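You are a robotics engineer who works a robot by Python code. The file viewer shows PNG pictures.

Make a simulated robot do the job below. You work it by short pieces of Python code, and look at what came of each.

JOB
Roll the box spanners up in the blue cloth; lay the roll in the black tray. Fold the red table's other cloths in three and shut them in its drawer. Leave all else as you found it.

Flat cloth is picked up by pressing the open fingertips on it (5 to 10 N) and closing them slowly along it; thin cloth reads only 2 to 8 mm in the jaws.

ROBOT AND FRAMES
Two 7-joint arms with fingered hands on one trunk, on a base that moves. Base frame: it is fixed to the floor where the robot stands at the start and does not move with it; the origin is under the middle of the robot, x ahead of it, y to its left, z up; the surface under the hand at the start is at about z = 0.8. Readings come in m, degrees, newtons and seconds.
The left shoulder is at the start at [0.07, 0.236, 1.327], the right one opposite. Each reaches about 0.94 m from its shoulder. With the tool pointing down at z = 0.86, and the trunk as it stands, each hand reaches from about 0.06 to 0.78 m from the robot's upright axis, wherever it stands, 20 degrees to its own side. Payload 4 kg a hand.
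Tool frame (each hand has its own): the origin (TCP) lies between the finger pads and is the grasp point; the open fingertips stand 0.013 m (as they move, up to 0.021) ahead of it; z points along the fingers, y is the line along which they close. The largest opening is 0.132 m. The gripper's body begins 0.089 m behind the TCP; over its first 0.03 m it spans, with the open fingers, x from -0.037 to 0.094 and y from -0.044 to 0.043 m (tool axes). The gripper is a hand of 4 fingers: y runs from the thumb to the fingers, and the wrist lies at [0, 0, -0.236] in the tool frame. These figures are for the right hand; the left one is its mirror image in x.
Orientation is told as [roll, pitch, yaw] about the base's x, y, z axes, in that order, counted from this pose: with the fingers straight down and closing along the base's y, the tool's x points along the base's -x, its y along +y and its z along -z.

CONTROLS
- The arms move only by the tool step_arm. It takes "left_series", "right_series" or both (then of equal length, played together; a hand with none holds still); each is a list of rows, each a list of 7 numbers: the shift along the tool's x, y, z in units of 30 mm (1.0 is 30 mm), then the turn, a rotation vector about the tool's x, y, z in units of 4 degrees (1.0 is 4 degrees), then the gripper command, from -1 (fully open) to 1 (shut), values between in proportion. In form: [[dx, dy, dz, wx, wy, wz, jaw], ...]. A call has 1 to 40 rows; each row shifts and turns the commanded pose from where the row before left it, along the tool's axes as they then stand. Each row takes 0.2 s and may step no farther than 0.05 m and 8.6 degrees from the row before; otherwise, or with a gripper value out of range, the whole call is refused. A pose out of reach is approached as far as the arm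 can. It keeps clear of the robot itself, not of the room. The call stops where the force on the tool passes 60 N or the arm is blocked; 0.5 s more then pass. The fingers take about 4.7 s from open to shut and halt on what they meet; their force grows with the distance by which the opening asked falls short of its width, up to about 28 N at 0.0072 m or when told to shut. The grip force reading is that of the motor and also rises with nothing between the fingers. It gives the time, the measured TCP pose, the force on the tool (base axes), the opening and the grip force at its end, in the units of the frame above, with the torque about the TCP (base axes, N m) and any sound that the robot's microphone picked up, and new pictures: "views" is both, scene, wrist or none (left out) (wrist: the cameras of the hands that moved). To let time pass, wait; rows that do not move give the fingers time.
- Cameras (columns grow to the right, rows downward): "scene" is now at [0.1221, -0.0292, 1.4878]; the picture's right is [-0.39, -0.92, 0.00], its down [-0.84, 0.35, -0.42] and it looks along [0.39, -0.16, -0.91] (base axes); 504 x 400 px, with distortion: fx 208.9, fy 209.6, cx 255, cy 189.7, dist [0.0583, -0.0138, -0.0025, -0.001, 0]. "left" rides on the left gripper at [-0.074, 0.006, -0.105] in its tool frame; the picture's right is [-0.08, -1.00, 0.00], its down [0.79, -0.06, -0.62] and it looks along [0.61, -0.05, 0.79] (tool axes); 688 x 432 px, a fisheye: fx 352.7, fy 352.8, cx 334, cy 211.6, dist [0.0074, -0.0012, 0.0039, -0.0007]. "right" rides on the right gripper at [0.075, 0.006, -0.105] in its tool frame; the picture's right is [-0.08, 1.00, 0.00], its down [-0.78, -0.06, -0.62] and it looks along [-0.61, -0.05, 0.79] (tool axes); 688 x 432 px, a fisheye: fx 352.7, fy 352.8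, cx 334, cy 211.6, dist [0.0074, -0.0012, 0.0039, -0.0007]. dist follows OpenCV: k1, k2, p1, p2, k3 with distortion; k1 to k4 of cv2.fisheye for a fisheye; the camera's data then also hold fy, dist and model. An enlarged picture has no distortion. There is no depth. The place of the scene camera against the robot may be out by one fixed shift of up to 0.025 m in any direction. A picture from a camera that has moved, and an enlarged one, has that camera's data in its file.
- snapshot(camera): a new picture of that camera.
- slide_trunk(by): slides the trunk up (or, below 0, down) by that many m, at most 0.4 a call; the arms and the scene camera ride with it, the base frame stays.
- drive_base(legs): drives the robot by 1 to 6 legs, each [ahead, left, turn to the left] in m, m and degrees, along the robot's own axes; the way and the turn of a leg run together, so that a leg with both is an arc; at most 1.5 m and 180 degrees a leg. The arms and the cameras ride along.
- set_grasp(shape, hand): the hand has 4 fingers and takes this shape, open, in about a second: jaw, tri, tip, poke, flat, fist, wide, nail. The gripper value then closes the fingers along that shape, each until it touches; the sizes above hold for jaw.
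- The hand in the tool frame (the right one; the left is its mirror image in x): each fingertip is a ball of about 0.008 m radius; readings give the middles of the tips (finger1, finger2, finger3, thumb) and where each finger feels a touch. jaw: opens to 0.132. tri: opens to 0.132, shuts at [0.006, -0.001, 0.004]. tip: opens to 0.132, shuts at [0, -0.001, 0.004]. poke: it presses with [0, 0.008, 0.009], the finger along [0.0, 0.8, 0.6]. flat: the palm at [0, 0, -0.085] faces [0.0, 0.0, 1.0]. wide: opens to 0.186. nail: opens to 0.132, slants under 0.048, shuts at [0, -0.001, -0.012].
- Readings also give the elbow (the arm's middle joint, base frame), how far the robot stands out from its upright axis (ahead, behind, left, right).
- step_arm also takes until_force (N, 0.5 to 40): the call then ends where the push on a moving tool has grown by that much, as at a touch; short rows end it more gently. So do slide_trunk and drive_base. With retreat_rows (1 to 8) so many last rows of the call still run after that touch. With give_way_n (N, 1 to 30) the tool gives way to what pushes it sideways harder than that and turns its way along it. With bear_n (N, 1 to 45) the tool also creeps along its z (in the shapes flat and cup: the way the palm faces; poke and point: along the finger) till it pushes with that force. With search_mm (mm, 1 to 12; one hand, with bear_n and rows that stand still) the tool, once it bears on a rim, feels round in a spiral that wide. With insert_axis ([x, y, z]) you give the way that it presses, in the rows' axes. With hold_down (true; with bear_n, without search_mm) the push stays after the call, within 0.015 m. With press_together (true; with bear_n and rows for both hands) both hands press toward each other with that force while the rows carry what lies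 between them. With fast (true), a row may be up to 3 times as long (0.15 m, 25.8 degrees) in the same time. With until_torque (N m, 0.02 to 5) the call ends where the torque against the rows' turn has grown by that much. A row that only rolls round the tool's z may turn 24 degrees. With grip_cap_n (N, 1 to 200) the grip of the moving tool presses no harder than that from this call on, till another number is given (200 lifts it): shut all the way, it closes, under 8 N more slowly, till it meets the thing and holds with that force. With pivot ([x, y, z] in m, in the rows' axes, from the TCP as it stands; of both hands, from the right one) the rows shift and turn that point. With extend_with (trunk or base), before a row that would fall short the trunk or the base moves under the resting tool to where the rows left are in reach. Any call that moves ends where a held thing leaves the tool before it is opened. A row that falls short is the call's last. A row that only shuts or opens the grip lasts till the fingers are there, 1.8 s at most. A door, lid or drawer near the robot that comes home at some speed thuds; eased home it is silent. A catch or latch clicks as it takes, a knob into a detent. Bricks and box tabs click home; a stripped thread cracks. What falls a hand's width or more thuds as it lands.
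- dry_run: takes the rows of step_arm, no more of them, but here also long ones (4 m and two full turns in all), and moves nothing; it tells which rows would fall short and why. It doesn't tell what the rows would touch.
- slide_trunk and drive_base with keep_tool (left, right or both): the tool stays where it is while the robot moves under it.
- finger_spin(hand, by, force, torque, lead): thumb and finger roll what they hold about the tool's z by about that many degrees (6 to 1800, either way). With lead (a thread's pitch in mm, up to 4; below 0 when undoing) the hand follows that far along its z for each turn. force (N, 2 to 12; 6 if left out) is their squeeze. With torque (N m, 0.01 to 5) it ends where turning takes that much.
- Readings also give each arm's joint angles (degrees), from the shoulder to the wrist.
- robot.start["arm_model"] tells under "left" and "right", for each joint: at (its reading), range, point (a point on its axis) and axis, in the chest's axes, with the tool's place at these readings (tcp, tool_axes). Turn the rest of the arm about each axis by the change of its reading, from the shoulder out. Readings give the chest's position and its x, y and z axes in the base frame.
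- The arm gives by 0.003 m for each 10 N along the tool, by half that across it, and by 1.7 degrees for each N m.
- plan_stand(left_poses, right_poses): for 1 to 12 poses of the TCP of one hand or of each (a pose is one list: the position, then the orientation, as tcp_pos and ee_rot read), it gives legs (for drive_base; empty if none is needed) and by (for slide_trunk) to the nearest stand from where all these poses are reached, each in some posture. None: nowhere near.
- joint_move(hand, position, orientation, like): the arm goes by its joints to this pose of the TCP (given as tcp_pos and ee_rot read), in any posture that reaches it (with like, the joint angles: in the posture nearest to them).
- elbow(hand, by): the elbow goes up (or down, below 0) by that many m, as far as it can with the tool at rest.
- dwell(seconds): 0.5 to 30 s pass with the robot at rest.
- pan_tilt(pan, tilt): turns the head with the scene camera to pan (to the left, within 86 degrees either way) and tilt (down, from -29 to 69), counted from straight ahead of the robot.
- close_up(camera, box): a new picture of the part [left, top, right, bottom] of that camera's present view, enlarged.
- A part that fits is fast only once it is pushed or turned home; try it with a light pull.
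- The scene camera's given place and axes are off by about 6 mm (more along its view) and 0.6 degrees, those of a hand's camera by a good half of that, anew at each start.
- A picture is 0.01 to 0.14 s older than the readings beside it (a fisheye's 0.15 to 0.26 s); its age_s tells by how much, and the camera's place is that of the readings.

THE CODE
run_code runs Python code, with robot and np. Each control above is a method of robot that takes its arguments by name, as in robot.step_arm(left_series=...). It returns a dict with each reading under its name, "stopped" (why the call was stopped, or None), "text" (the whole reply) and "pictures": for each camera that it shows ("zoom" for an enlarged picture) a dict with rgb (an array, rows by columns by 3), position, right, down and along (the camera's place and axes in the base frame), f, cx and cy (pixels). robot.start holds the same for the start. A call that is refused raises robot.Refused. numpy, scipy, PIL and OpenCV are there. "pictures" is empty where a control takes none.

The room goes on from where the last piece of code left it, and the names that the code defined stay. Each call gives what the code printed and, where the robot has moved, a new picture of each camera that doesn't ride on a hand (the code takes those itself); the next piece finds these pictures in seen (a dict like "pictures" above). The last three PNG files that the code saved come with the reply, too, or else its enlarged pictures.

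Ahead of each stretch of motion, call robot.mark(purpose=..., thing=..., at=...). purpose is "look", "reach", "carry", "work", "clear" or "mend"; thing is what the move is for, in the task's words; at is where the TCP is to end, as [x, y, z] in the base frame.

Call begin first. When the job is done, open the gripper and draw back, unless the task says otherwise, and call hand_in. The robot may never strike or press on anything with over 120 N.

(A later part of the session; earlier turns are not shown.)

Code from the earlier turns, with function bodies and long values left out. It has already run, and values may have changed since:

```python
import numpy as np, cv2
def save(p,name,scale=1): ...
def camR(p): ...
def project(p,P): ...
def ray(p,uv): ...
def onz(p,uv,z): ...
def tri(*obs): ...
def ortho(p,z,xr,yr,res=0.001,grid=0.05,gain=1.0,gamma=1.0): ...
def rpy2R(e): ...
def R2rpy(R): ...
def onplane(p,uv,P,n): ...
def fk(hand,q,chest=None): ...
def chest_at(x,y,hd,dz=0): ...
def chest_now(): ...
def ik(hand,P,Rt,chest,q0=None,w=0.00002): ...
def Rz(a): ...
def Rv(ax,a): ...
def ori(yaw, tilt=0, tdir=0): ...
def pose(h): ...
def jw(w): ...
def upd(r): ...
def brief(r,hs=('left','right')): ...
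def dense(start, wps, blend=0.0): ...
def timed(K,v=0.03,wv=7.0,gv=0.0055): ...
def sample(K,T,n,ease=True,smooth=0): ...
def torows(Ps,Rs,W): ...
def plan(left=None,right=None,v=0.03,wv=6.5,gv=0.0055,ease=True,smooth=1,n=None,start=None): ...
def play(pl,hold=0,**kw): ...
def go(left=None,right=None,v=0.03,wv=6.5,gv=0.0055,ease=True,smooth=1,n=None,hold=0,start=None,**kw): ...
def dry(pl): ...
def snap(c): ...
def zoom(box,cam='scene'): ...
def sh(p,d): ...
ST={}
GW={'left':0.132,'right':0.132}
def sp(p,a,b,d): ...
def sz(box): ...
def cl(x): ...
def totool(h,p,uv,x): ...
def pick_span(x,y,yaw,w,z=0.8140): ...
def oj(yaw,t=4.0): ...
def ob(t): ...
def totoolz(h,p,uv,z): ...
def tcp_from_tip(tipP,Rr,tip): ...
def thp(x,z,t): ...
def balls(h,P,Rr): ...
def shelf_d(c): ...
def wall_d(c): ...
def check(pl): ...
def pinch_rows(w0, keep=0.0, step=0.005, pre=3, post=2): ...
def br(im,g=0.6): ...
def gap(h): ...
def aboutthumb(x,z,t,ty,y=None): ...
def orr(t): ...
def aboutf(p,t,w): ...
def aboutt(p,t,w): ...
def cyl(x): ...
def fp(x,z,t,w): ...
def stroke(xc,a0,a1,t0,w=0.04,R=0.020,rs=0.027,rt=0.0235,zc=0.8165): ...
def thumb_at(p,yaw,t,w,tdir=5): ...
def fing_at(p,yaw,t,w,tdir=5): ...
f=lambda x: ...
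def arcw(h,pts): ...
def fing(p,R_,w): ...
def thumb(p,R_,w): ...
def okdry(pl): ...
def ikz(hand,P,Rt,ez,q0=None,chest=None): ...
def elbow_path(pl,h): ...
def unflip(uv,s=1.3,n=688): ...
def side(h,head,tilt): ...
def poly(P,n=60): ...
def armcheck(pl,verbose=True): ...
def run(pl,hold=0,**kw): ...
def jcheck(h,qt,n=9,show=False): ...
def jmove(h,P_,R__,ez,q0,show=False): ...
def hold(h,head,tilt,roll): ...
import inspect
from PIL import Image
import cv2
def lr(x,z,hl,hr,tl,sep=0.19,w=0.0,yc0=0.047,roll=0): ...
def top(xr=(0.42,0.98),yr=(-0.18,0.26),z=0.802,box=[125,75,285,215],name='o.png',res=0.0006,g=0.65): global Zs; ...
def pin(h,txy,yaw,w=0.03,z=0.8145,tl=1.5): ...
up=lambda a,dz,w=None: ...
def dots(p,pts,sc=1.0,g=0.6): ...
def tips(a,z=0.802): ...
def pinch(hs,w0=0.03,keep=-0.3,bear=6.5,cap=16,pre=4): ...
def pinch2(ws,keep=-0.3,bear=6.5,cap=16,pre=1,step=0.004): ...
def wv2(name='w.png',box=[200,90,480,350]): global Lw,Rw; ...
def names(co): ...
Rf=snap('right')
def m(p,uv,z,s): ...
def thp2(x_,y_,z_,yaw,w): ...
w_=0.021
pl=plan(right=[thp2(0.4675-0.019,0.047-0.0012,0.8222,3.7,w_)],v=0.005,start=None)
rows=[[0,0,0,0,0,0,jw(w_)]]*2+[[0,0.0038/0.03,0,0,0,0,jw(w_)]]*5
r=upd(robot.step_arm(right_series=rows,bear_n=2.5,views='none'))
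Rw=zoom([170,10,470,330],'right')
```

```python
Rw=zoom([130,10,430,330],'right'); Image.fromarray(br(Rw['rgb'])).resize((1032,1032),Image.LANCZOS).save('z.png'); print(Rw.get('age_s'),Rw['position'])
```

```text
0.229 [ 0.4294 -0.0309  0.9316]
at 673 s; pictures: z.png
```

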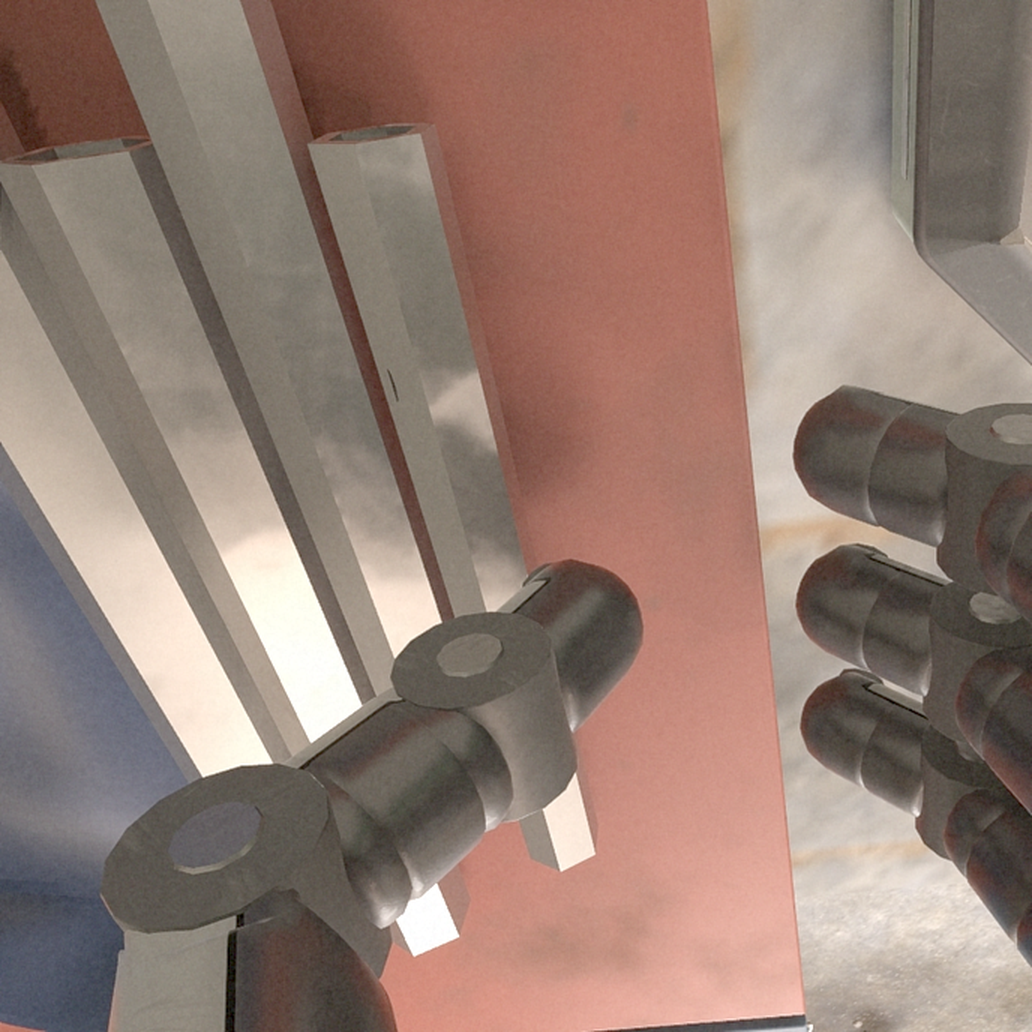

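```python
r=upd(robot.dwell(seconds=0.5))
Rw=zoom([130,10,430,330],'right'); Image.fromarray(br(Rw['rgb'])).resize((1032,1032),Image.LANCZOS).save('z.png'); print(Rw.get('age_s'),Rw['position'])
```

```text
0.206 [ 0.4296 -0.0309  0.9315]
at 673 s; pictures: scene, z.png
```

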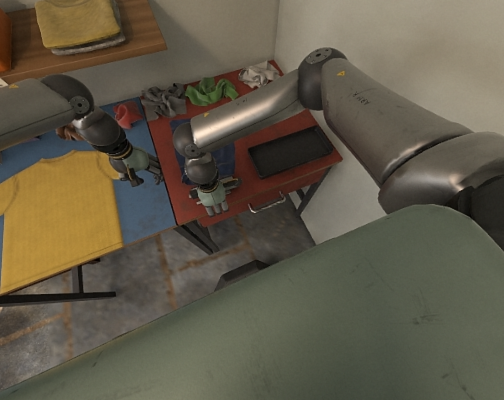

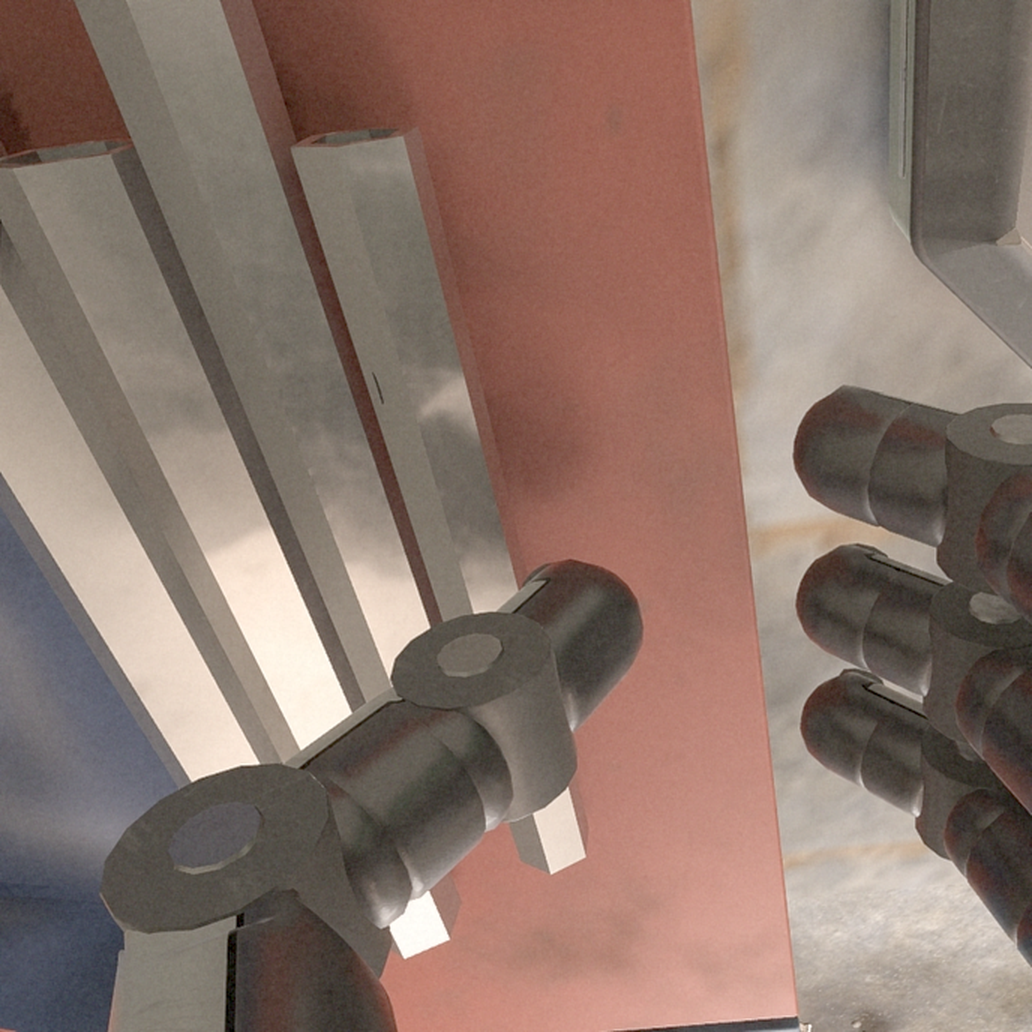

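```python
print('12.5',[f(m(Rw,uv,0.813,1.5)) for uv in ((345,146),(404,136),(552,873),(585,855))])
print('14.5',[f(m(Rw,uv,0.815,1.5)) for uv in ((128,0),(222,0),(385,680),(428,620))])
print('16.5',[f(m(Rw,uv,0.817,1.5)) for uv in ((12,170),(110,156),(406,958),(450,940))])
print('edge',[f(m(Rw,uv,0.80,1.5)) for uv in ((692,0),(798,1010))])
print(ST['right_tcp_pos'],ST['right_fingertips'])
```

```text
12.5 [[0.4695, -0.0146, 0.813], [0.4627, -0.0155, 0.813], [0.4618, 0.112, 0.813], [0.4547, 0.1068, 0.813]]
14.5 [[0.4874, -0.0283, 0.815], [0.4779, -0.0281, 0.815], [0.4823, 0.0607, 0.815], [0.4729, 0.0491, 0.815]]
16.5 [[0.5053, -0.0135, 0.817], [0.494, -0.0147, 0.817], [0.4946, 0.1334, 0.817], [0.4842, 0.1275, 0.817]]
edge [[0.43, -0.0269, 0.8], [0.4087, 0.1841, 0.8]]
[0.4289, 0.0444, 0.8266] [[0.0231, 0.0184, 0.0051], [-0.0001, 0.0187, 0.0049], [-0.0235, 0.0188, 0.0043], [0.0002, -0.0208, 0.0031]]
at 673 s; pictures: none, as the robot has not moved
```

```python
def tt(x_,y_,ztcp,yaw,w):
    a_=thp2(x_,y_,0.81,yaw,w); a_[0][2]=ztcp; return a_
robot.mark(purpose='reach',thing='box spanner',at=[0.455,0.037,0.8155])
w_=0.021
pl=plan(right=[tt(0.455,0.06,0.837,3.7,w_),tt(0.4738,0.102,0.837,3.7,w_),tt(0.4738,0.102,0.8205,3.7,w_)],v=0.015); r=run(pl,views='none',hold=2); brief(r,('right',))
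Rw=zoom([130,10,430,330],'right'); Image.fromarray(br(Rw['rgb'])).resize((1032,1032),Image.LANCZOS).save('z.png')
```

```text
rows 8 clear: shelf 0.296 wall 0.415 hands 0.063
right arm clear: shelf 0.255 wall 0.187 table 0.162 q [  76.    3. -106.   81.  -71.  -11.  -10.]
t 675.3 stopped: None
right p [0.4538, 0.101, 0.8201] rot [1.2, 0.4, 93.7] F [0.9, -0.1, 1.5] w 0.022 gf 0.1 elb [0.4319, -0.158, 1.2421] q [77.6, 2.4, -109.3, 82.2, -69.2, -8.8, -8.3]
  | left_mean force: [0.16, 0.8, -1.22]
  | right_mean force: [0.96, -0.11, 1.25]
  | right_touch: [-, -, -, [-0.0002, -0.0131, 0.0078]]
  | right joints allow a turn about the tool's z of: [190.0, -180.0]
  | stops so far: 1
at 675 s; pictures: scene, z.png
```

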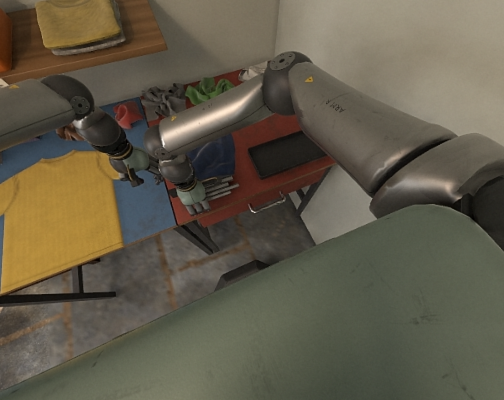

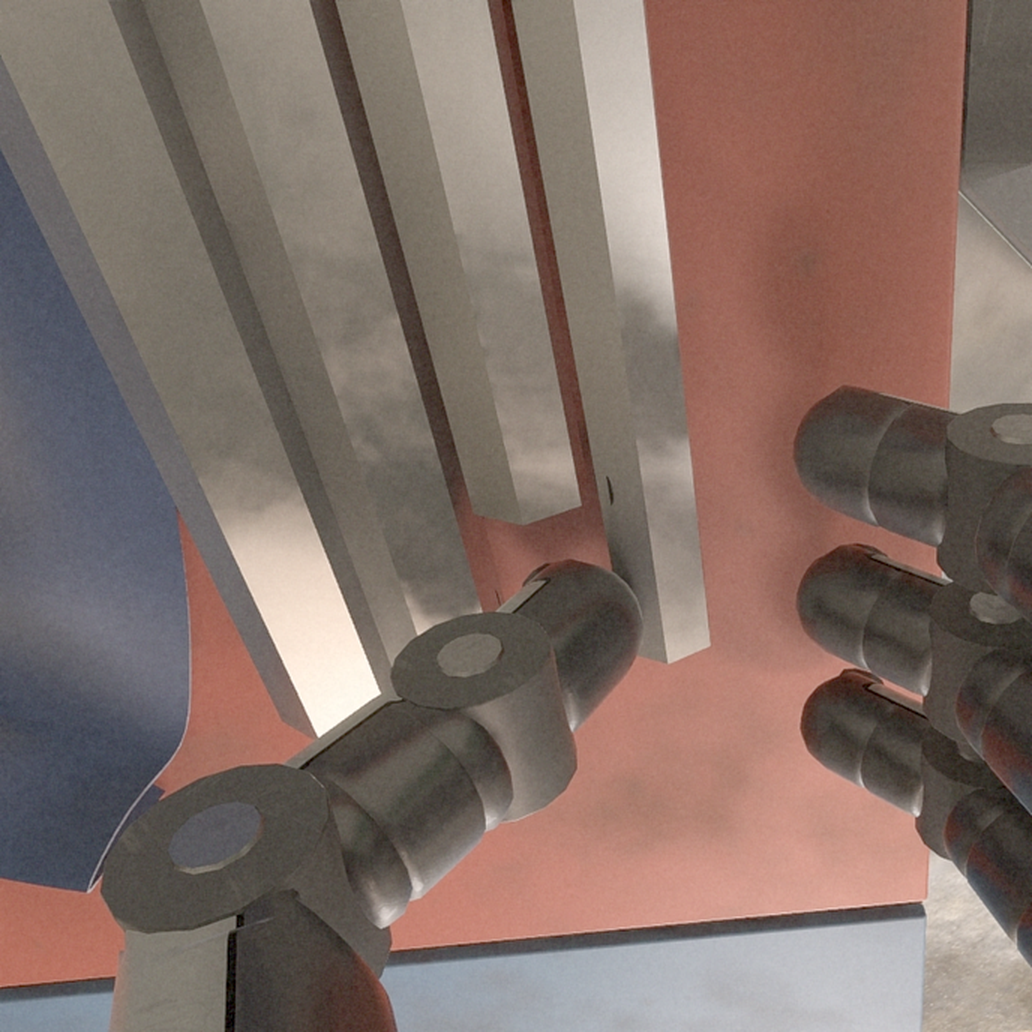

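```python
robot.mark(purpose='reach',thing='box spanner',at=[0.453,0.036,0.8157])
pl=plan(right=[tt(0.4752,0.095,0.8205,3.7,w_),tt(0.4790,0.036,0.8205,3.7,w_),tt(0.4735,0.038,0.8158,3.7,w_)],v=0.012); r=run(pl,views='none',hold=2); brief(r,('right',))
Rw=zoom([130,10,430,330],'right'); Image.fromarray(br(Rw['rgb'])).resize((1032,1032),Image.LANCZOS).save('z.png'); o=top(xr=(0.40,0.76),yr=(-0.16,0.2),box=[160,125,265,215],res=0.0005)
```

```text
rows 9 clear: shelf 0.296 wall 0.406 hands 0.062
right arm clear: shelf 0.257 wall 0.189 table 0.157 q [  78.   13. -111.   91.  -67.  -11.  -10.]
t 677.6 stopped: None
right p [0.4539, 0.0358, 0.816] rot [1.0, -0.1, 93.7] F [0.9, 0.5, 1.7] w 0.0216 gf 0.1 elb [0.4349, -0.2231, 1.2431] q [77.8, 13.1, -110.2, 91.9, -67.4, -11.8, -10.1]
  | left_mean force: [0.2, 0.82, -1.22]
  | right_mean force: [0.83, 0.47, 1.49]
  | right_touch: [-, -, -, [0.0032, -0.0144, 0.0059]]
  | right joints allow a turn about the tool's z of: [190.0, -180.0]
  | stops so far: 1
at 678 s; pictures: scene, z.png, o.png
```

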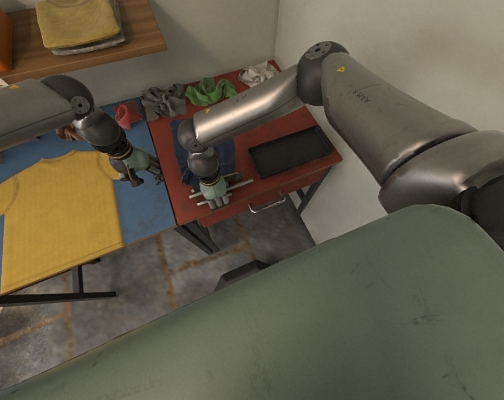

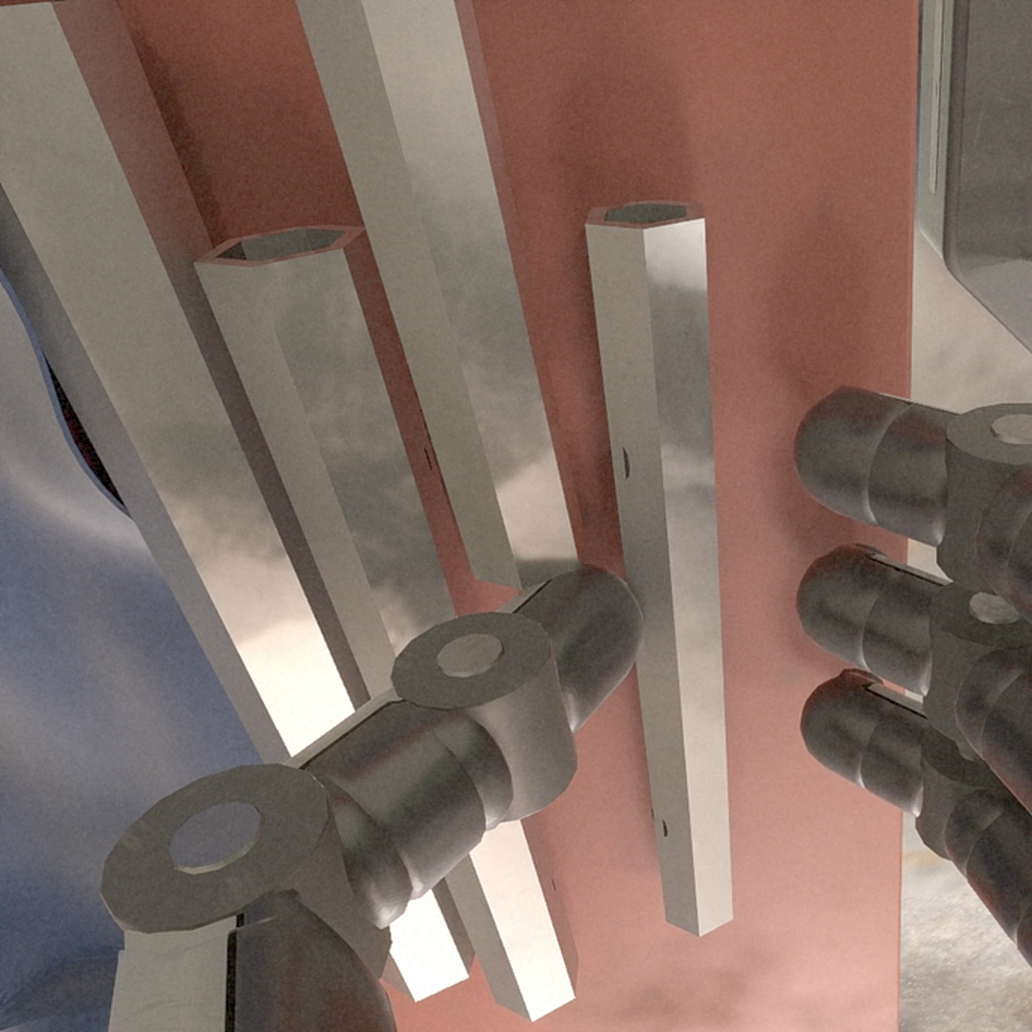

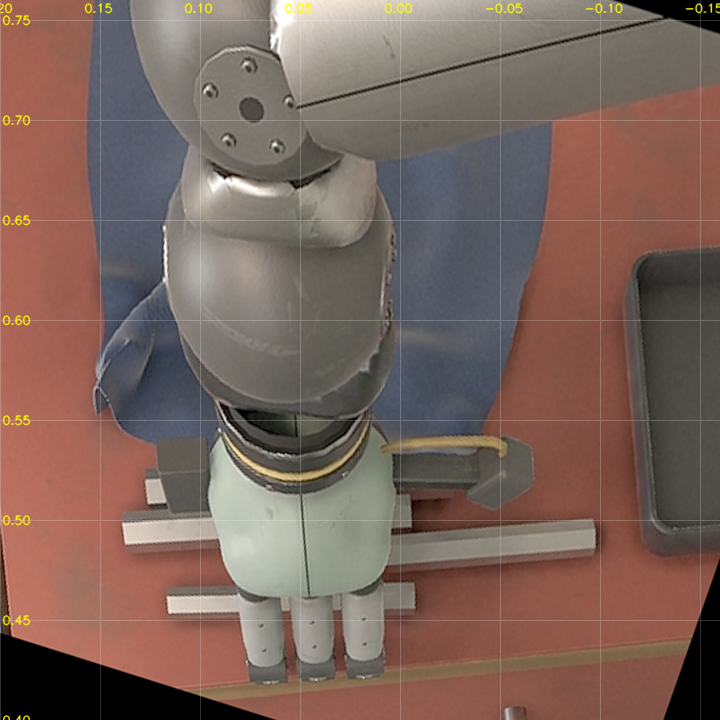

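```python
pA,RA=pose('right')[:2]
Rs=ori(91.5,1.0,181.5)
pl=plan(right=[(np.array([0.4565,0.040,0.8157]),Rs,0.006)],v=0.01); r=run(pl,views='none',hold=2,grip_cap_n=10); brief(r,('right',)); print(ST['right_fingertips'])
robot.mark(purpose='carry',thing='box spanner',at=[0.712,0.028,0.819])
pl=plan(right=[(np.array([0.458,0.040,0.845]),Rs,0.006)],v=0.012); r=run(pl,views='none',hold=2); brief(r,('right',)); print(ST['right_fingertips'])
Rw=zoom([130,10,430,330],'right'); Image.fromarray(br(Rw['rgb'])).resize((1032,1032),Image.LANCZOS).save('z.png')
```

```text
rows 5 clear: shelf 0.301 wall 0.405 hands 0.123
right arm clear: shelf 0.258 wall 0.187 table 0.157 q [  77.   12. -110.   90.  -68.  -11.   -9.]
t 679.1 stopped: None
right p [0.4554, 0.0406, 0.8155] rot [1.0, 0.2, 91.8] F [0.3, -0.7, 3.0] w 0.014 gf 4.9 elb [0.4352, -0.218, 1.241] q [77.5, 12.2, -109.8, 90.6, -67.9, -11.7, -8.4]
  | left_mean force: [0.17, 0.82, -1.21]
  | right_mean force: [0.26, -0.86, 2.83]
  | right_touch: [[0.0231, 0.0067, 0.0081], [0.0001, 0.0069, 0.0085], -, [0.0007, -0.0052, 0.0053]]
  | right joints allow a turn about the tool's z of: [190.0, -180.0]
  | stops so far: 1
[[0.024, 0.0132, 0.0051], [-0.0001, 0.0134, 0.0048], [-0.0233, 0.0132, 0.0035], [0.0006, -0.0133, 0.0019]]
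rows 5 clear: shelf 0.296 wall 0.409 hands 0.116
right arm clear: shelf 0.259 wall 0.186 table 0.157 q [  80.   13. -108.   93.  -70.  -10.   -7.]
t 680.1 stopped: stopped in row 3 (right hand): the held thing left the tool; the commanded pose is now the measured one
right p [0.4579, 0.0405, 0.8326] rot [0.8, -0.3, 91.4] F [0.6, 0.0, 0.7] w 0.0083 gf 3.3 elb [0.4369, -0.2229, 1.251] q [78.9, 13.2, -108.5, 92.8, -69.2, -11.1, -7.1]
  | right joints allow a turn about the tool's z of: [180.0, -180.0]
  | stops so far: 1
  | stopped in row 3 (right hand): the held thing left the tool; the commanded pose is now the measured one
[[0.023, 0.0118, 0.0052], [-0.0002, 0.0112, 0.0055], [-0.0231, 0.0118, 0.0052], [0.0005, -0.0128, 0.0028]]
at 680 s; pictures: scene, z.png
```

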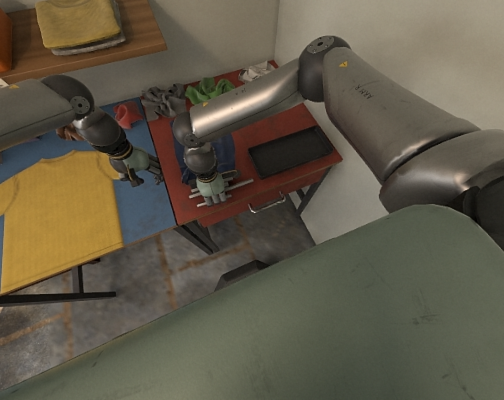

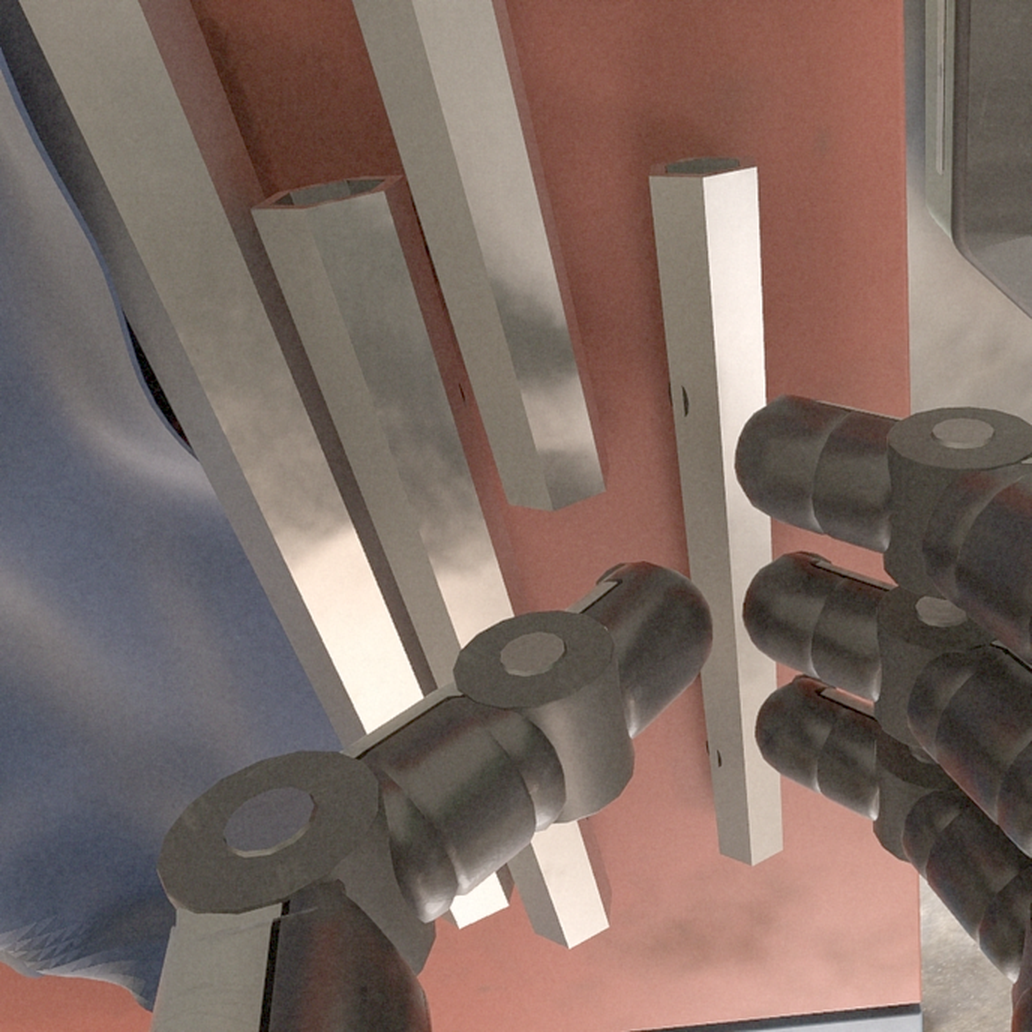

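```python
print('12.5',[f(m(Rw,uv,0.813,1.5)) for uv in ((703,177),(757,167),(752,865),(781,849))])
GW['right']=0.0083
Rs=ori(91.5,5,181.5)
robot.mark(purpose='mend',thing='box spanner',at=[0.4555,0.046,0.8135])
pl=plan(right=[(np.array([0.4555,0.046,0.831]),Rs,0.021),(np.array([0.4555,0.046,0.8145]),Rs,0.021)],v=0.012); r=run(pl,views='none',hold=1); brief(r,('right',)); print(ST['right_fingertips'])
Rw=zoom([130,10,430,330],'right'); Image.fromarray(br(Rw['rgb'])).resize((1032,1032),Image.LANCZOS).save('z.png')
```

```text
12.5 [[0.4559, -0.0136, 0.813], [0.4493, -0.0143, 0.813], [0.4536, 0.1147, 0.813], [0.4475, 0.1101, 0.813]]
rows 6 clear: shelf 0.284 wall 0.409 hands 0.113
right arm clear: shelf 0.243 wall 0.187 table 0.155 q [  77.   11. -109.   85.  -69.   -6.  -11.]
t 681.6 stopped: None
right p [0.4554, 0.046, 0.8159] rot [4.8, 0.0, 91.4] F [1.2, -0.6, 3.2] w 0.0212 gf 0.0 elb [0.4339, -0.211, 1.239] q [77.0, 11.2, -108.7, 86.6, -68.8, -7.0, -10.7]
  | right_touch: [-, -, -, [0.0033, -0.0218, 0.0138]]
  | right joints allow a turn about the tool's z of: [190.0, -180.0]
  | stops so far: 1
[[0.0233, 0.0188, 0.0049], [-0.0002, 0.0194, 0.0051], [-0.0229, 0.0181, 0.0057], [-0.0002, -0.0205, 0.0035]]
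at 682 s; pictures: scene, z.png
```

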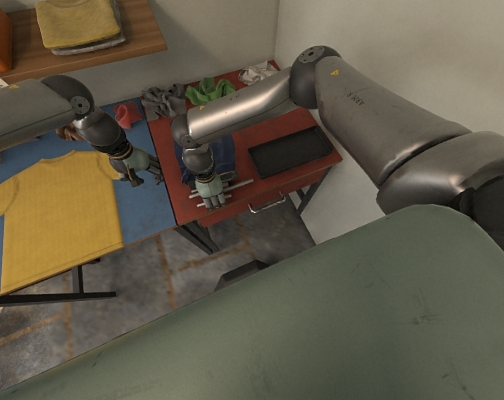

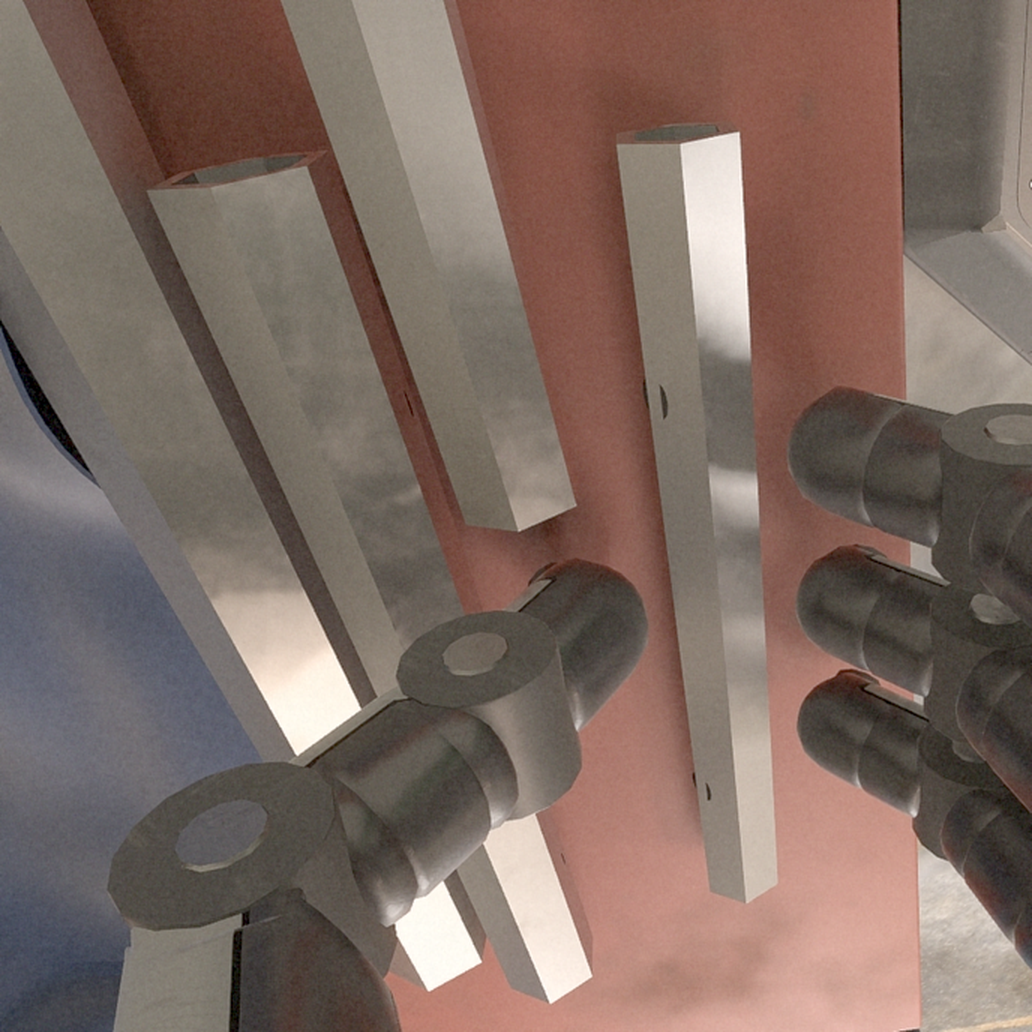

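```python
rows=[[0,0.0012/0.03,0,0,0,0,jw(w)] for w in (0.018,0.015,0.012)]+[[0,0,0,0,0,0,jw(0.009)]]+[[0,0,0,0,0,0,jw(0.006)]]*3
r=upd(robot.step_arm(right_series=rows,bear_n=5,grip_cap_n=12,views='none')); GW['right']=0.006; brief(r,('right',)); print(ST['right_fingertips'])
pA,RA=pose('right')[:2]
robot.mark(purpose='carry',thing='box spanner',at=[0.712,0.036,0.819])
pl=plan(right=[(pA+np.array([0,0,0.025]),RA,0.006)],v=0.006); r=run(pl,views='none',hold=2); brief(r,('right',)); print(ST['right_fingertips'])
Rw=zoom([130,10,430,330],'right'); Image.fromarray(br(Rw['rgb'])).resize((1032,1032),Image.LANCZOS).save('z.png')
```

```text
t 683.6 stopped: None
right p [0.4514, 0.0459, 0.8149] rot [4.8, -0.1, 91.4] F [0.9, -0.1, 5.1] w 0.0119 gf 5.0 elb [0.434, -0.212, 1.238] q [76.8, 11.3, -108.7, 87.2, -68.8, -7.3, -10.3]
  | left_mean force: [0.18, 0.88, -1.16]
  | right_mean force: [1.04, -0.15, 4.89]
  | right_touch: [[0.0235, 0.0074, 0.0081], [0.0004, 0.0065, 0.0076], [-0.0224, 0.0071, 0.0081], [-0.0001, -0.006, 0.007]]
  | right joints allow a turn about the tool's z of: [190.0, -180.0]
  | stops so far: 1
[[0.0227, 0.0131, 0.0052], [0.0002, 0.0127, 0.005], [-0.0232, 0.0137, 0.0045], [0.0, -0.0127, 0.0012]]
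rows 7 clear: shelf 0.287 wall 0.415 hands 0.111
right arm clear: shelf 0.247 wall 0.194 table 0.156 q [  79.   12. -107.   90.  -71.   -6.   -9.]
t 684.8 stopped: stopped in row 5 (right hand): the held thing left the tool; the commanded pose is now the measured one
right p [0.4513, 0.0461, 0.8291] rot [4.9, -0.1, 91.4] F [0.7, -0.2, 0.9] w 0.0079 gf 0.0 elb [0.4361, -0.2152, 1.246] q [78.0, 11.8, -107.7, 89.1, -70.2, -6.8, -9.1]
  | right joints allow a turn about the tool's z of: [180.0, -180.0]
  | stops so far: 1
  | stopped in row 5 (right hand): the held thing left the tool; the commanded pose is now the measured one
[[0.0231, 0.0109, 0.0055], [-0.0001, 0.0107, 0.0044], [-0.0232, 0.0107, 0.005], [0.0001, -0.0116, 0.003]]
at 685 s; pictures: scene, z.png
```

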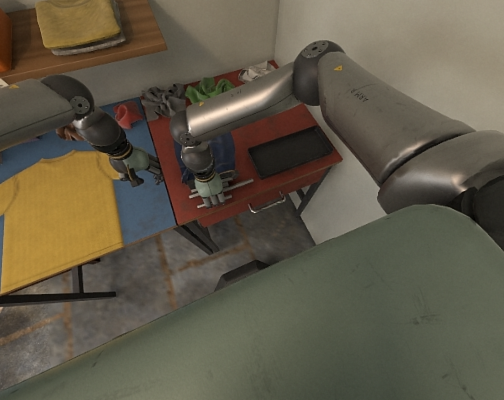

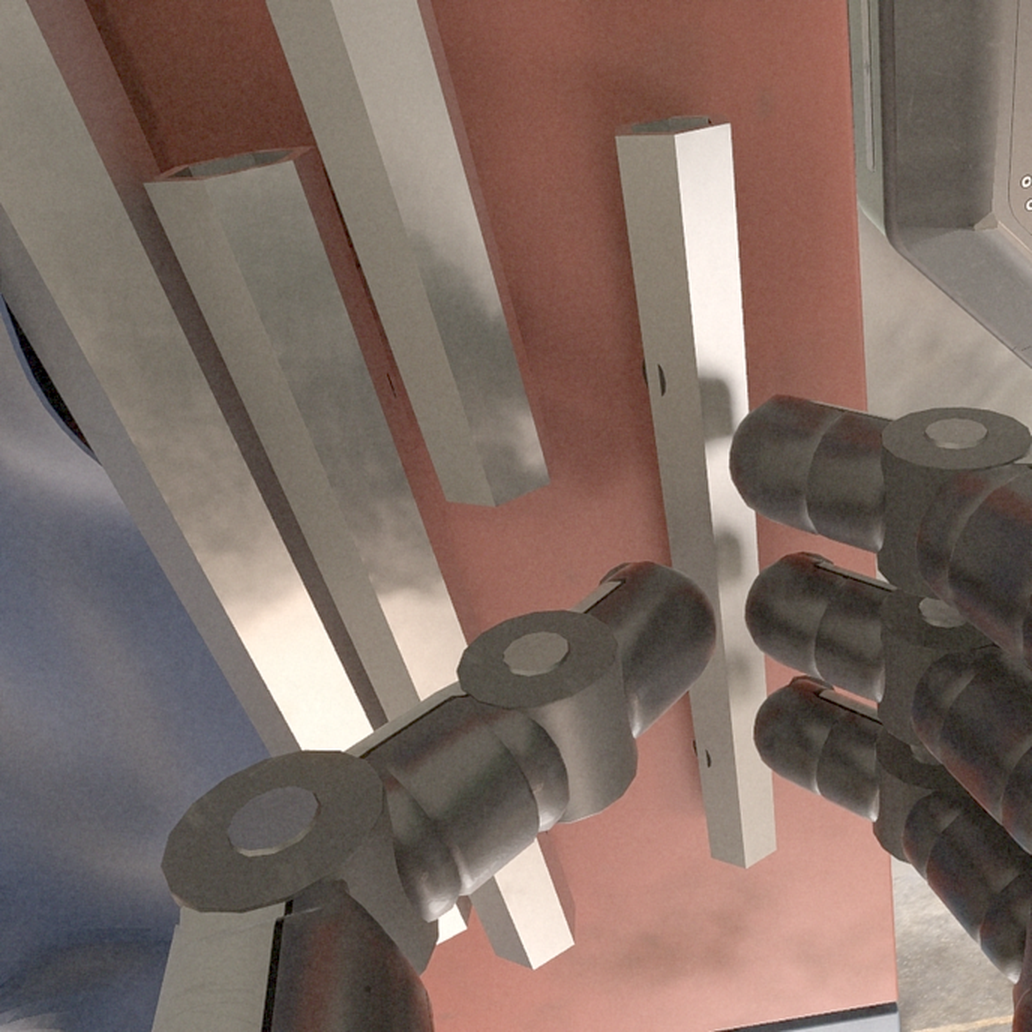

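```python
GW['right']=0.0079
robot.mark(purpose='mend',thing='box spanner',at=[0.452,0.049,0.845])
Rs=ori(91.3)
pl=plan(right=[(np.array([0.452,0.049,0.848]),Rs,0.008)],v=0.015); r=run(pl,views='none')
r=upd(robot.set_grasp(shape='nail',hand='right')); brief(r,('right',)); print(ST['right_fingertips']); GW['right']=0.132
pl=plan(right=[(np.array([0.452,0.049,0.84]),Rs,0.025)],v=0.015); r=run(pl,views='none',hold=2); brief(r,('right',)); print(ST['right_fingertips'])
Rf=snap('right'); Image.fromarray(br(Rf['rgb'])).resize((1376,864),Image.LANCZOS).save('r.png')
```

```text
rows 4 clear: shelf 0.288 wall 0.415 hands 0.107
right arm clear: shelf 0.248 wall 0.192 table 0.170 q [  80.   12. -107.   94.  -71.  -11.   -4.]
t 686.8 stopped: None
right p [0.4517, 0.0486, 0.8482] rot [0.0, -0.1, 91.4] F [0.4, -0.1, 0.9] w 0.126 gf 0.1 elb [0.4381, -0.2181, 1.2569] q [79.9, 12.4, -107.2, 95.1, -71.4, -11.8, -4.0]
  | stops so far: 1
[[0.0232, 0.0991, -0.0089], [0.0002, 0.0714, 0.0061], [-0.0229, 0.0989, -0.009], [0.0005, -0.07, 0.0046]]
rows 22 clear: shelf 0.305 wall 0.418 hands 0.108
right arm clear: shelf 0.267 wall 0.191 table 0.181 q [  79.   12. -108.   93.  -70.  -12.   -5.]
t 698.4 stopped: None
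right p [0.4521, 0.0489, 0.8394] rot [0.0, 0.0, 91.4] F [0.3, -0.1, 1.1] w 0.0245 gf 0.1 elb [0.4371, -0.2172, 1.252] q [79.1, 12.2, -107.7, 94.0, -70.6, -12.3, -4.8]
  | left_mean force: [0.23, 0.94, -1.15]
  | right_mean force: [0.4, -0.04, 0.87]
  | right joints allow a turn about the tool's z of: [180.0, -180.0]
  | stops so far: 1
[[0.0227, 0.102, -0.0103], [-0.0001, 0.0204, -0.0109], [-0.0232, 0.1034, -0.0123], [-0.0006, -0.0227, -0.0122]]
at 698 s; pictures: scene, r.png
```

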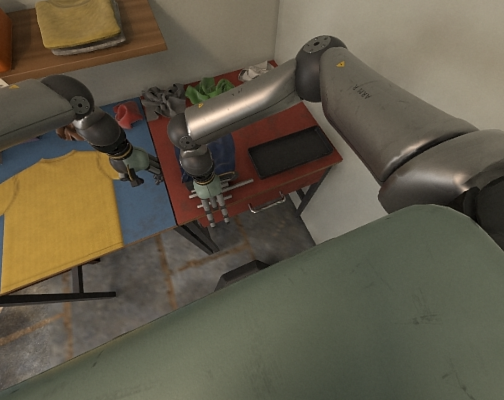

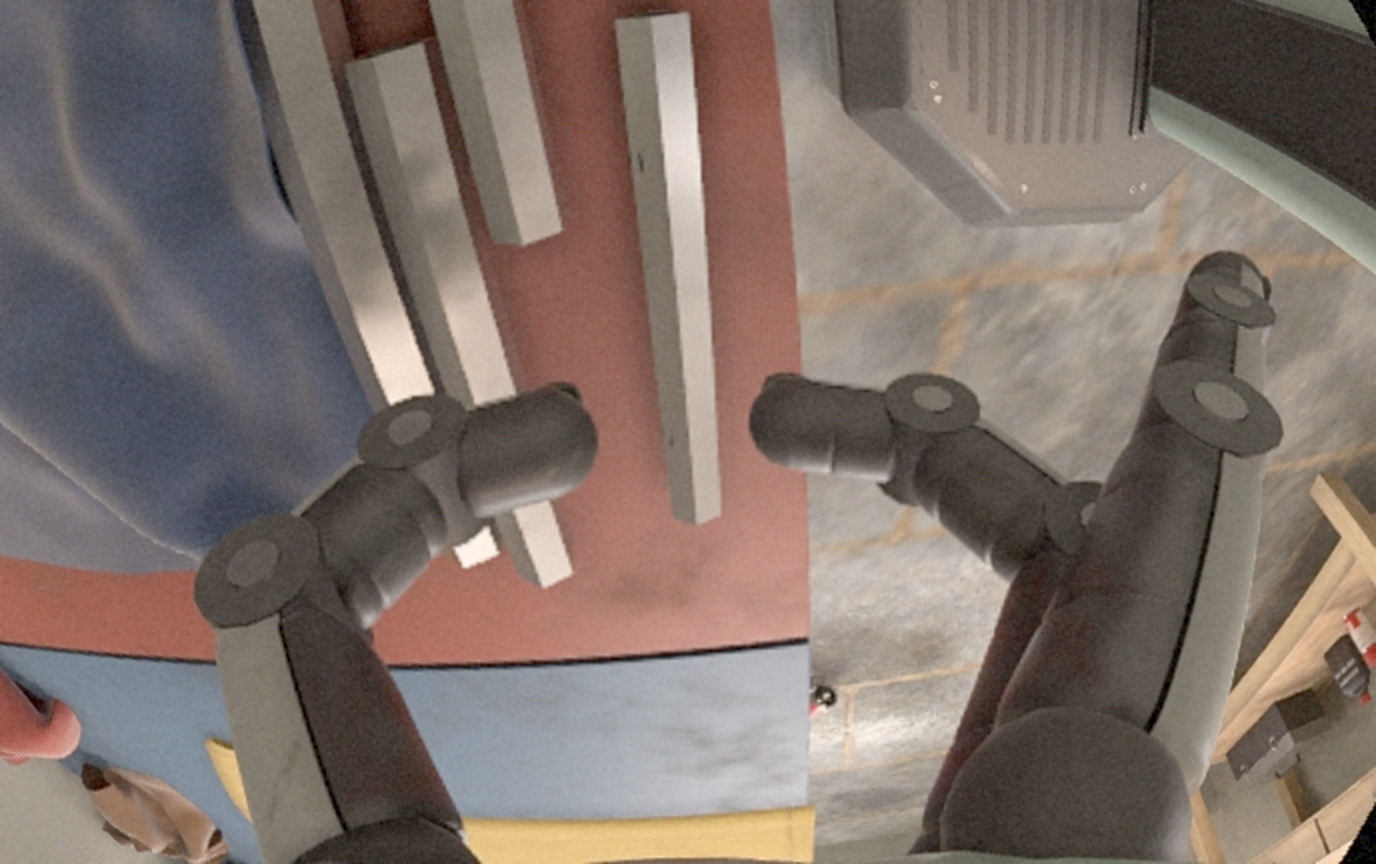

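```python
import dis
print(' '.join(f"{i.opname}:{i.argrepr}" for i in dis.get_instructions(pick_span) if i.opname not in('PRECALL','RESUME','PUSH_NULL','CACHE')))
```

```text
LOAD_GLOBAL:go + NULL LOAD_FAST_LOAD_FAST:x, y LOAD_FAST:z LOAD_CONST:0.008 BINARY_OP:+ BUILD_TUPLE: LOAD_GLOBAL:ori + NULL LOAD_FAST:yaw CALL: LOAD_FAST:w BUILD_TUPLE: LOAD_FAST_LOAD_FAST:x, y LOAD_FAST:z BUILD_TUPLE: LOAD_GLOBAL:ori + NULL LOAD_FAST:yaw CALL: LOAD_FAST:w LOAD_CONST:0.003 BINARY_OP:- BUILD_TUPLE: BUILD_LIST: LOAD_CONST:5 LOAD_CONST:True LOAD_CONST:('right', 'n', 'ease') CALL_KW: STORE_FAST:r LOAD_GLOBAL:go + NULL LOAD_FAST_LOAD_FAST:x, y LOAD_FAST:z BUILD_TUPLE: LOAD_GLOBAL:ori + NULL LOAD_FAST:yaw CALL: LOAD_CONST:0.004 BUILD_TUPLE: BUILD_LIST: LOAD_CONST:3 LOAD_CONST:False LOAD_CONST:1 LOAD_CONST:'right' LOAD_GLOBAL:np LOAD_ATTR:array + NULL|self LOAD_FAST_LOAD_FAST:x, y LOAD_FAST:z BUILD_TUPLE: CALL: LOAD_GLOBAL:pose + NULL LOAD_CONST:'right' CALL: LOAD_CONST:1 BINARY_SUBSCR: LOAD_FAST:w LOAD_CONST:0.003 BINARY_OP:- BUILD_TUPLE: BUILD_MAP: LOAD_CONST:('right', 'n', 'ease', 'hold', 'start') CALL_KW: STORE_FAST:r LOAD_GLOBAL:brief + NULL LOAD_FAST:r LOAD_CONST:'right' BUILD_LIST: CALL: POP_TOP: LOAD_FAST:r RETURN_VALUE:
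at 698 s; pictures: none, as the robot has not moved
```

```python
robot.mark(purpose='mend',thing='box spanner',at=[0.452,0.049,0.812])
r=upd(robot.set_grasp(shape='wide',hand='right')); brief(r,('right',)); print(ST['right_fingertips']); GW['right']=0.132
WS=0.132/0.186
pl=plan(right=[(np.array([0.452,0.049,0.85]),ori(46),0.16*WS),(np.array([0.452,0.049,0.838]),ori(1.3),0.146*WS)],left=[(np.array([0.55,0.265,0.90]),ori(-177),0.03),(np.array([0.55,0.285,0.90]),ori(-177),0.03)],v=0.02,wv=8)
r=run(pl,views='none',hold=3); brief(r,('right',)); print(ST['right_fingertips'])
Rf=snap('right'); Image.fromarray(br(Rf['rgb'])).resize((1376,864),Image.LANCZOS).save('r.png')
```

```text
t 699.3 stopped: None
right p [0.4521, 0.0489, 0.8394] rot [0.0, -0.1, 91.4] F [0.2, 0.0, 1.0] w 0.184 gf 0.1 elb [0.4371, -0.2172, 1.252] q [79.1, 12.2, -107.7, 94.0, -70.6, -12.3, -4.8]
  | stops so far: 1
[[0.0233, 0.0987, -0.0087], [-0.0003, 0.0979, -0.0092], [-0.0232, 0.1034, -0.0123], [0.0008, -0.0972, -0.0118]]
rows 14 clear: shelf 0.184 wall 0.418 hands 0.110
left arm clear: shelf 0.175 wall 0.416 table 0.231 q [  86.   33. -105.   85.  -73.   -2.   49.]
right arm clear: shelf 0.257 wall 0.184 table 0.179 q [ 71.  14. -96.  91. -79. -19.  80.]
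t 703.5 stopped: None
right p [0.4524, 0.0494, 0.8386] rot [0.2, 0.0, 1.4] F [0.8, 0.1, 0.9] w 0.1462 gf 0.1 elb [0.4361, -0.218, 1.2479] q [78.5, 12.4, -106.9, 93.8, -71.1, -12.7, 84.8]
  | left_mean force: [0.21, 0.89, -1.12]
  | right_mean force: [0.65, 0.03, 0.93]
  | left joints allow a turn about the tool's z of: [240.0, -120.0]
  | right joints allow a turn about the tool's z of: [90.0, -270.0]
  | stops so far: 1
[[0.0226, 0.0817, 0.0011], [0.0, 0.0815, 0.0009], [-0.0225, 0.081, 0.0015], [-0.0001, -0.0836, -0.0011]]
at 703 s; pictures: scene, r.png
```

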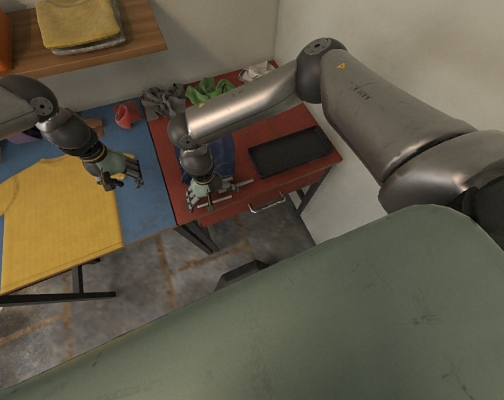

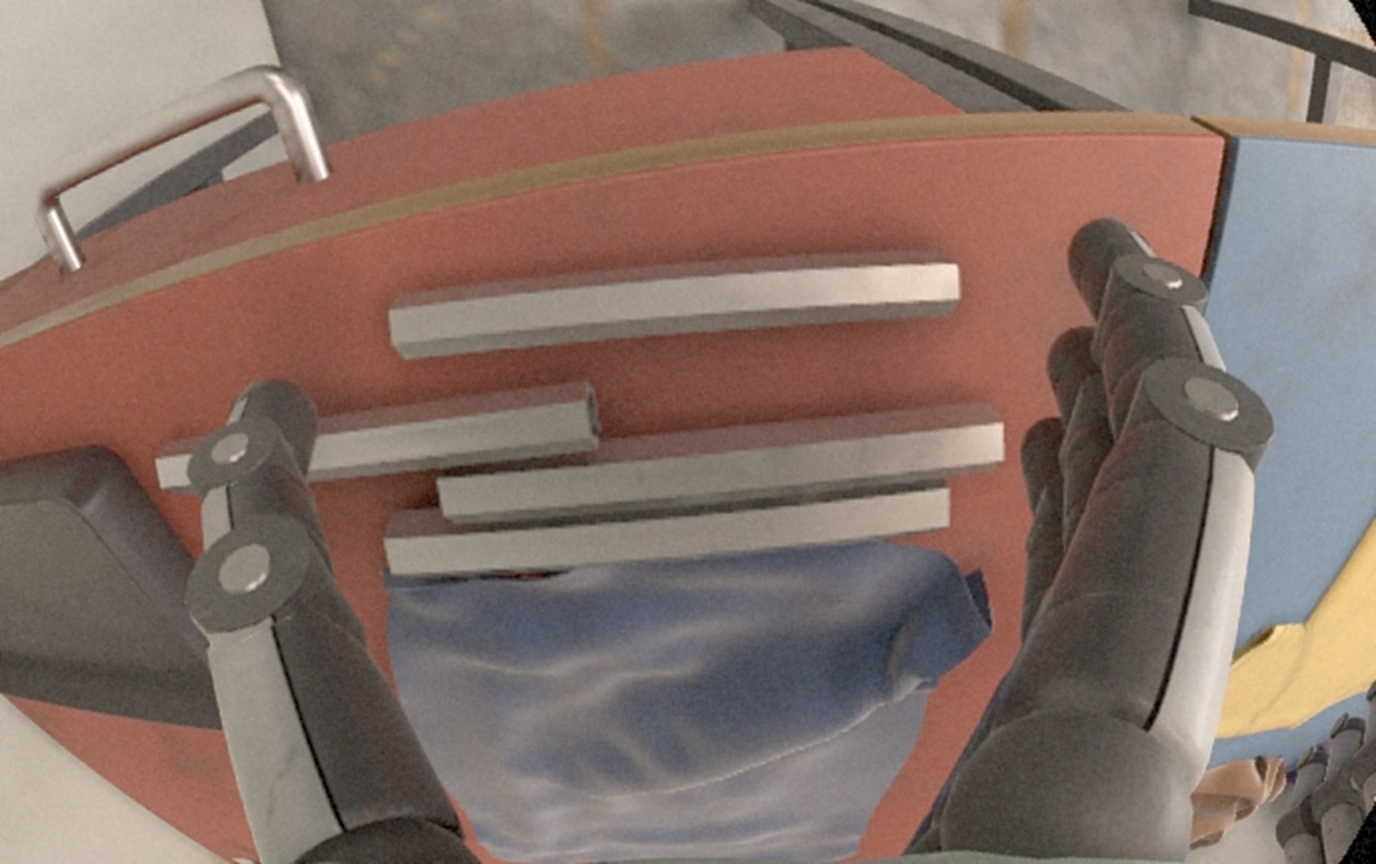

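```python
SP={}
for nm,z_,e in (('12',0.813,((390,312),(392,342),(958,263),(960,298))),('14',0.815,((156,459),(162,487),(586,402),(590,437))),('16',0.817,((438,479),(444,514),(1002,422),(1003,461))),('19',0.8195,((385,539),(390,574),(948,487),(949,526)))):
    P4=np.array([m(Rf,uv,z_,2) for uv in e]); a_=P4[:2].mean(0); b_=P4[2:].mean(0); d_=b_-a_
    SP[nm]=((a_+b_)/2,np.linalg.norm(d_),np.degrees(np.arctan2(-d_[0],d_[1]))); print(nm,f(a_),f(b_),f(SP[nm][0]),round(SP[nm][1],4),round(SP[nm][2],1))
print('tray',f(m(Rf,(65,498),0.825,2)),f(m(Rf,(200,715),0.825,2)))
print('cloth',[f(m(Rf,uv,0.803,2)) for uv in ((388,590),(392,690),(470,830),(860,850),(925,700),(990,625),(880,541),(700,560))])
```

```text
12 [0.4492, -0.0136, 0.813] [0.4446, 0.1122, 0.813] [0.4469, 0.0493, 0.813] 0.1258 2.1
14 [0.4889, -0.1074, 0.815] [0.4765, 0.0286, 0.815] [0.4827, -0.0394, 0.815] 0.1366 5.2
16 [0.4979, -0.013, 0.817] [0.4879, 0.1313, 0.817] [0.4929, 0.0592, 0.817] 0.1446 4.0
19 [0.5187, -0.0351, 0.8195] [0.5074, 0.1196, 0.8195] [0.513, 0.0423, 0.8195] 0.1551 4.2
tray [0.4901, -0.1478, 0.825] [0.6269, -0.1745, 0.825]
cloth [[0.5545, -0.0527, 0.803], [0.623, -0.0767, 0.803], [0.7992, -0.0933, 0.803], [0.8587, 0.1548, 0.803], [0.6435, 0.1473, 0.803], [0.5906, 0.1614, 0.803], [0.5374, 0.1087, 0.803], [0.5412, 0.0533, 0.803]]
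at 703 s; pictures: none, as the robot has not moved
```

```python
pA,RA=pose('right')[:2]
im=np.array(Image.fromarray(br(Rf['rgb'])).resize((1376,864),Image.LANCZOS))
for t_ in ST['right_fingertips']:
    P_=pA+RA@np.array(t_); u,v=np.array(project(Rf,P_)).ravel()[:2]; rr=0.008/np.linalg.norm(P_-Rf['position'])*352.7*2
    cv2.circle(im,(int(u*2+0.5),int(v*2+0.5)),int(rr),(255,255,0),1)
Image.fromarray(im).save('r.png')
```

```text
at 703 s; pictures: r.png
```

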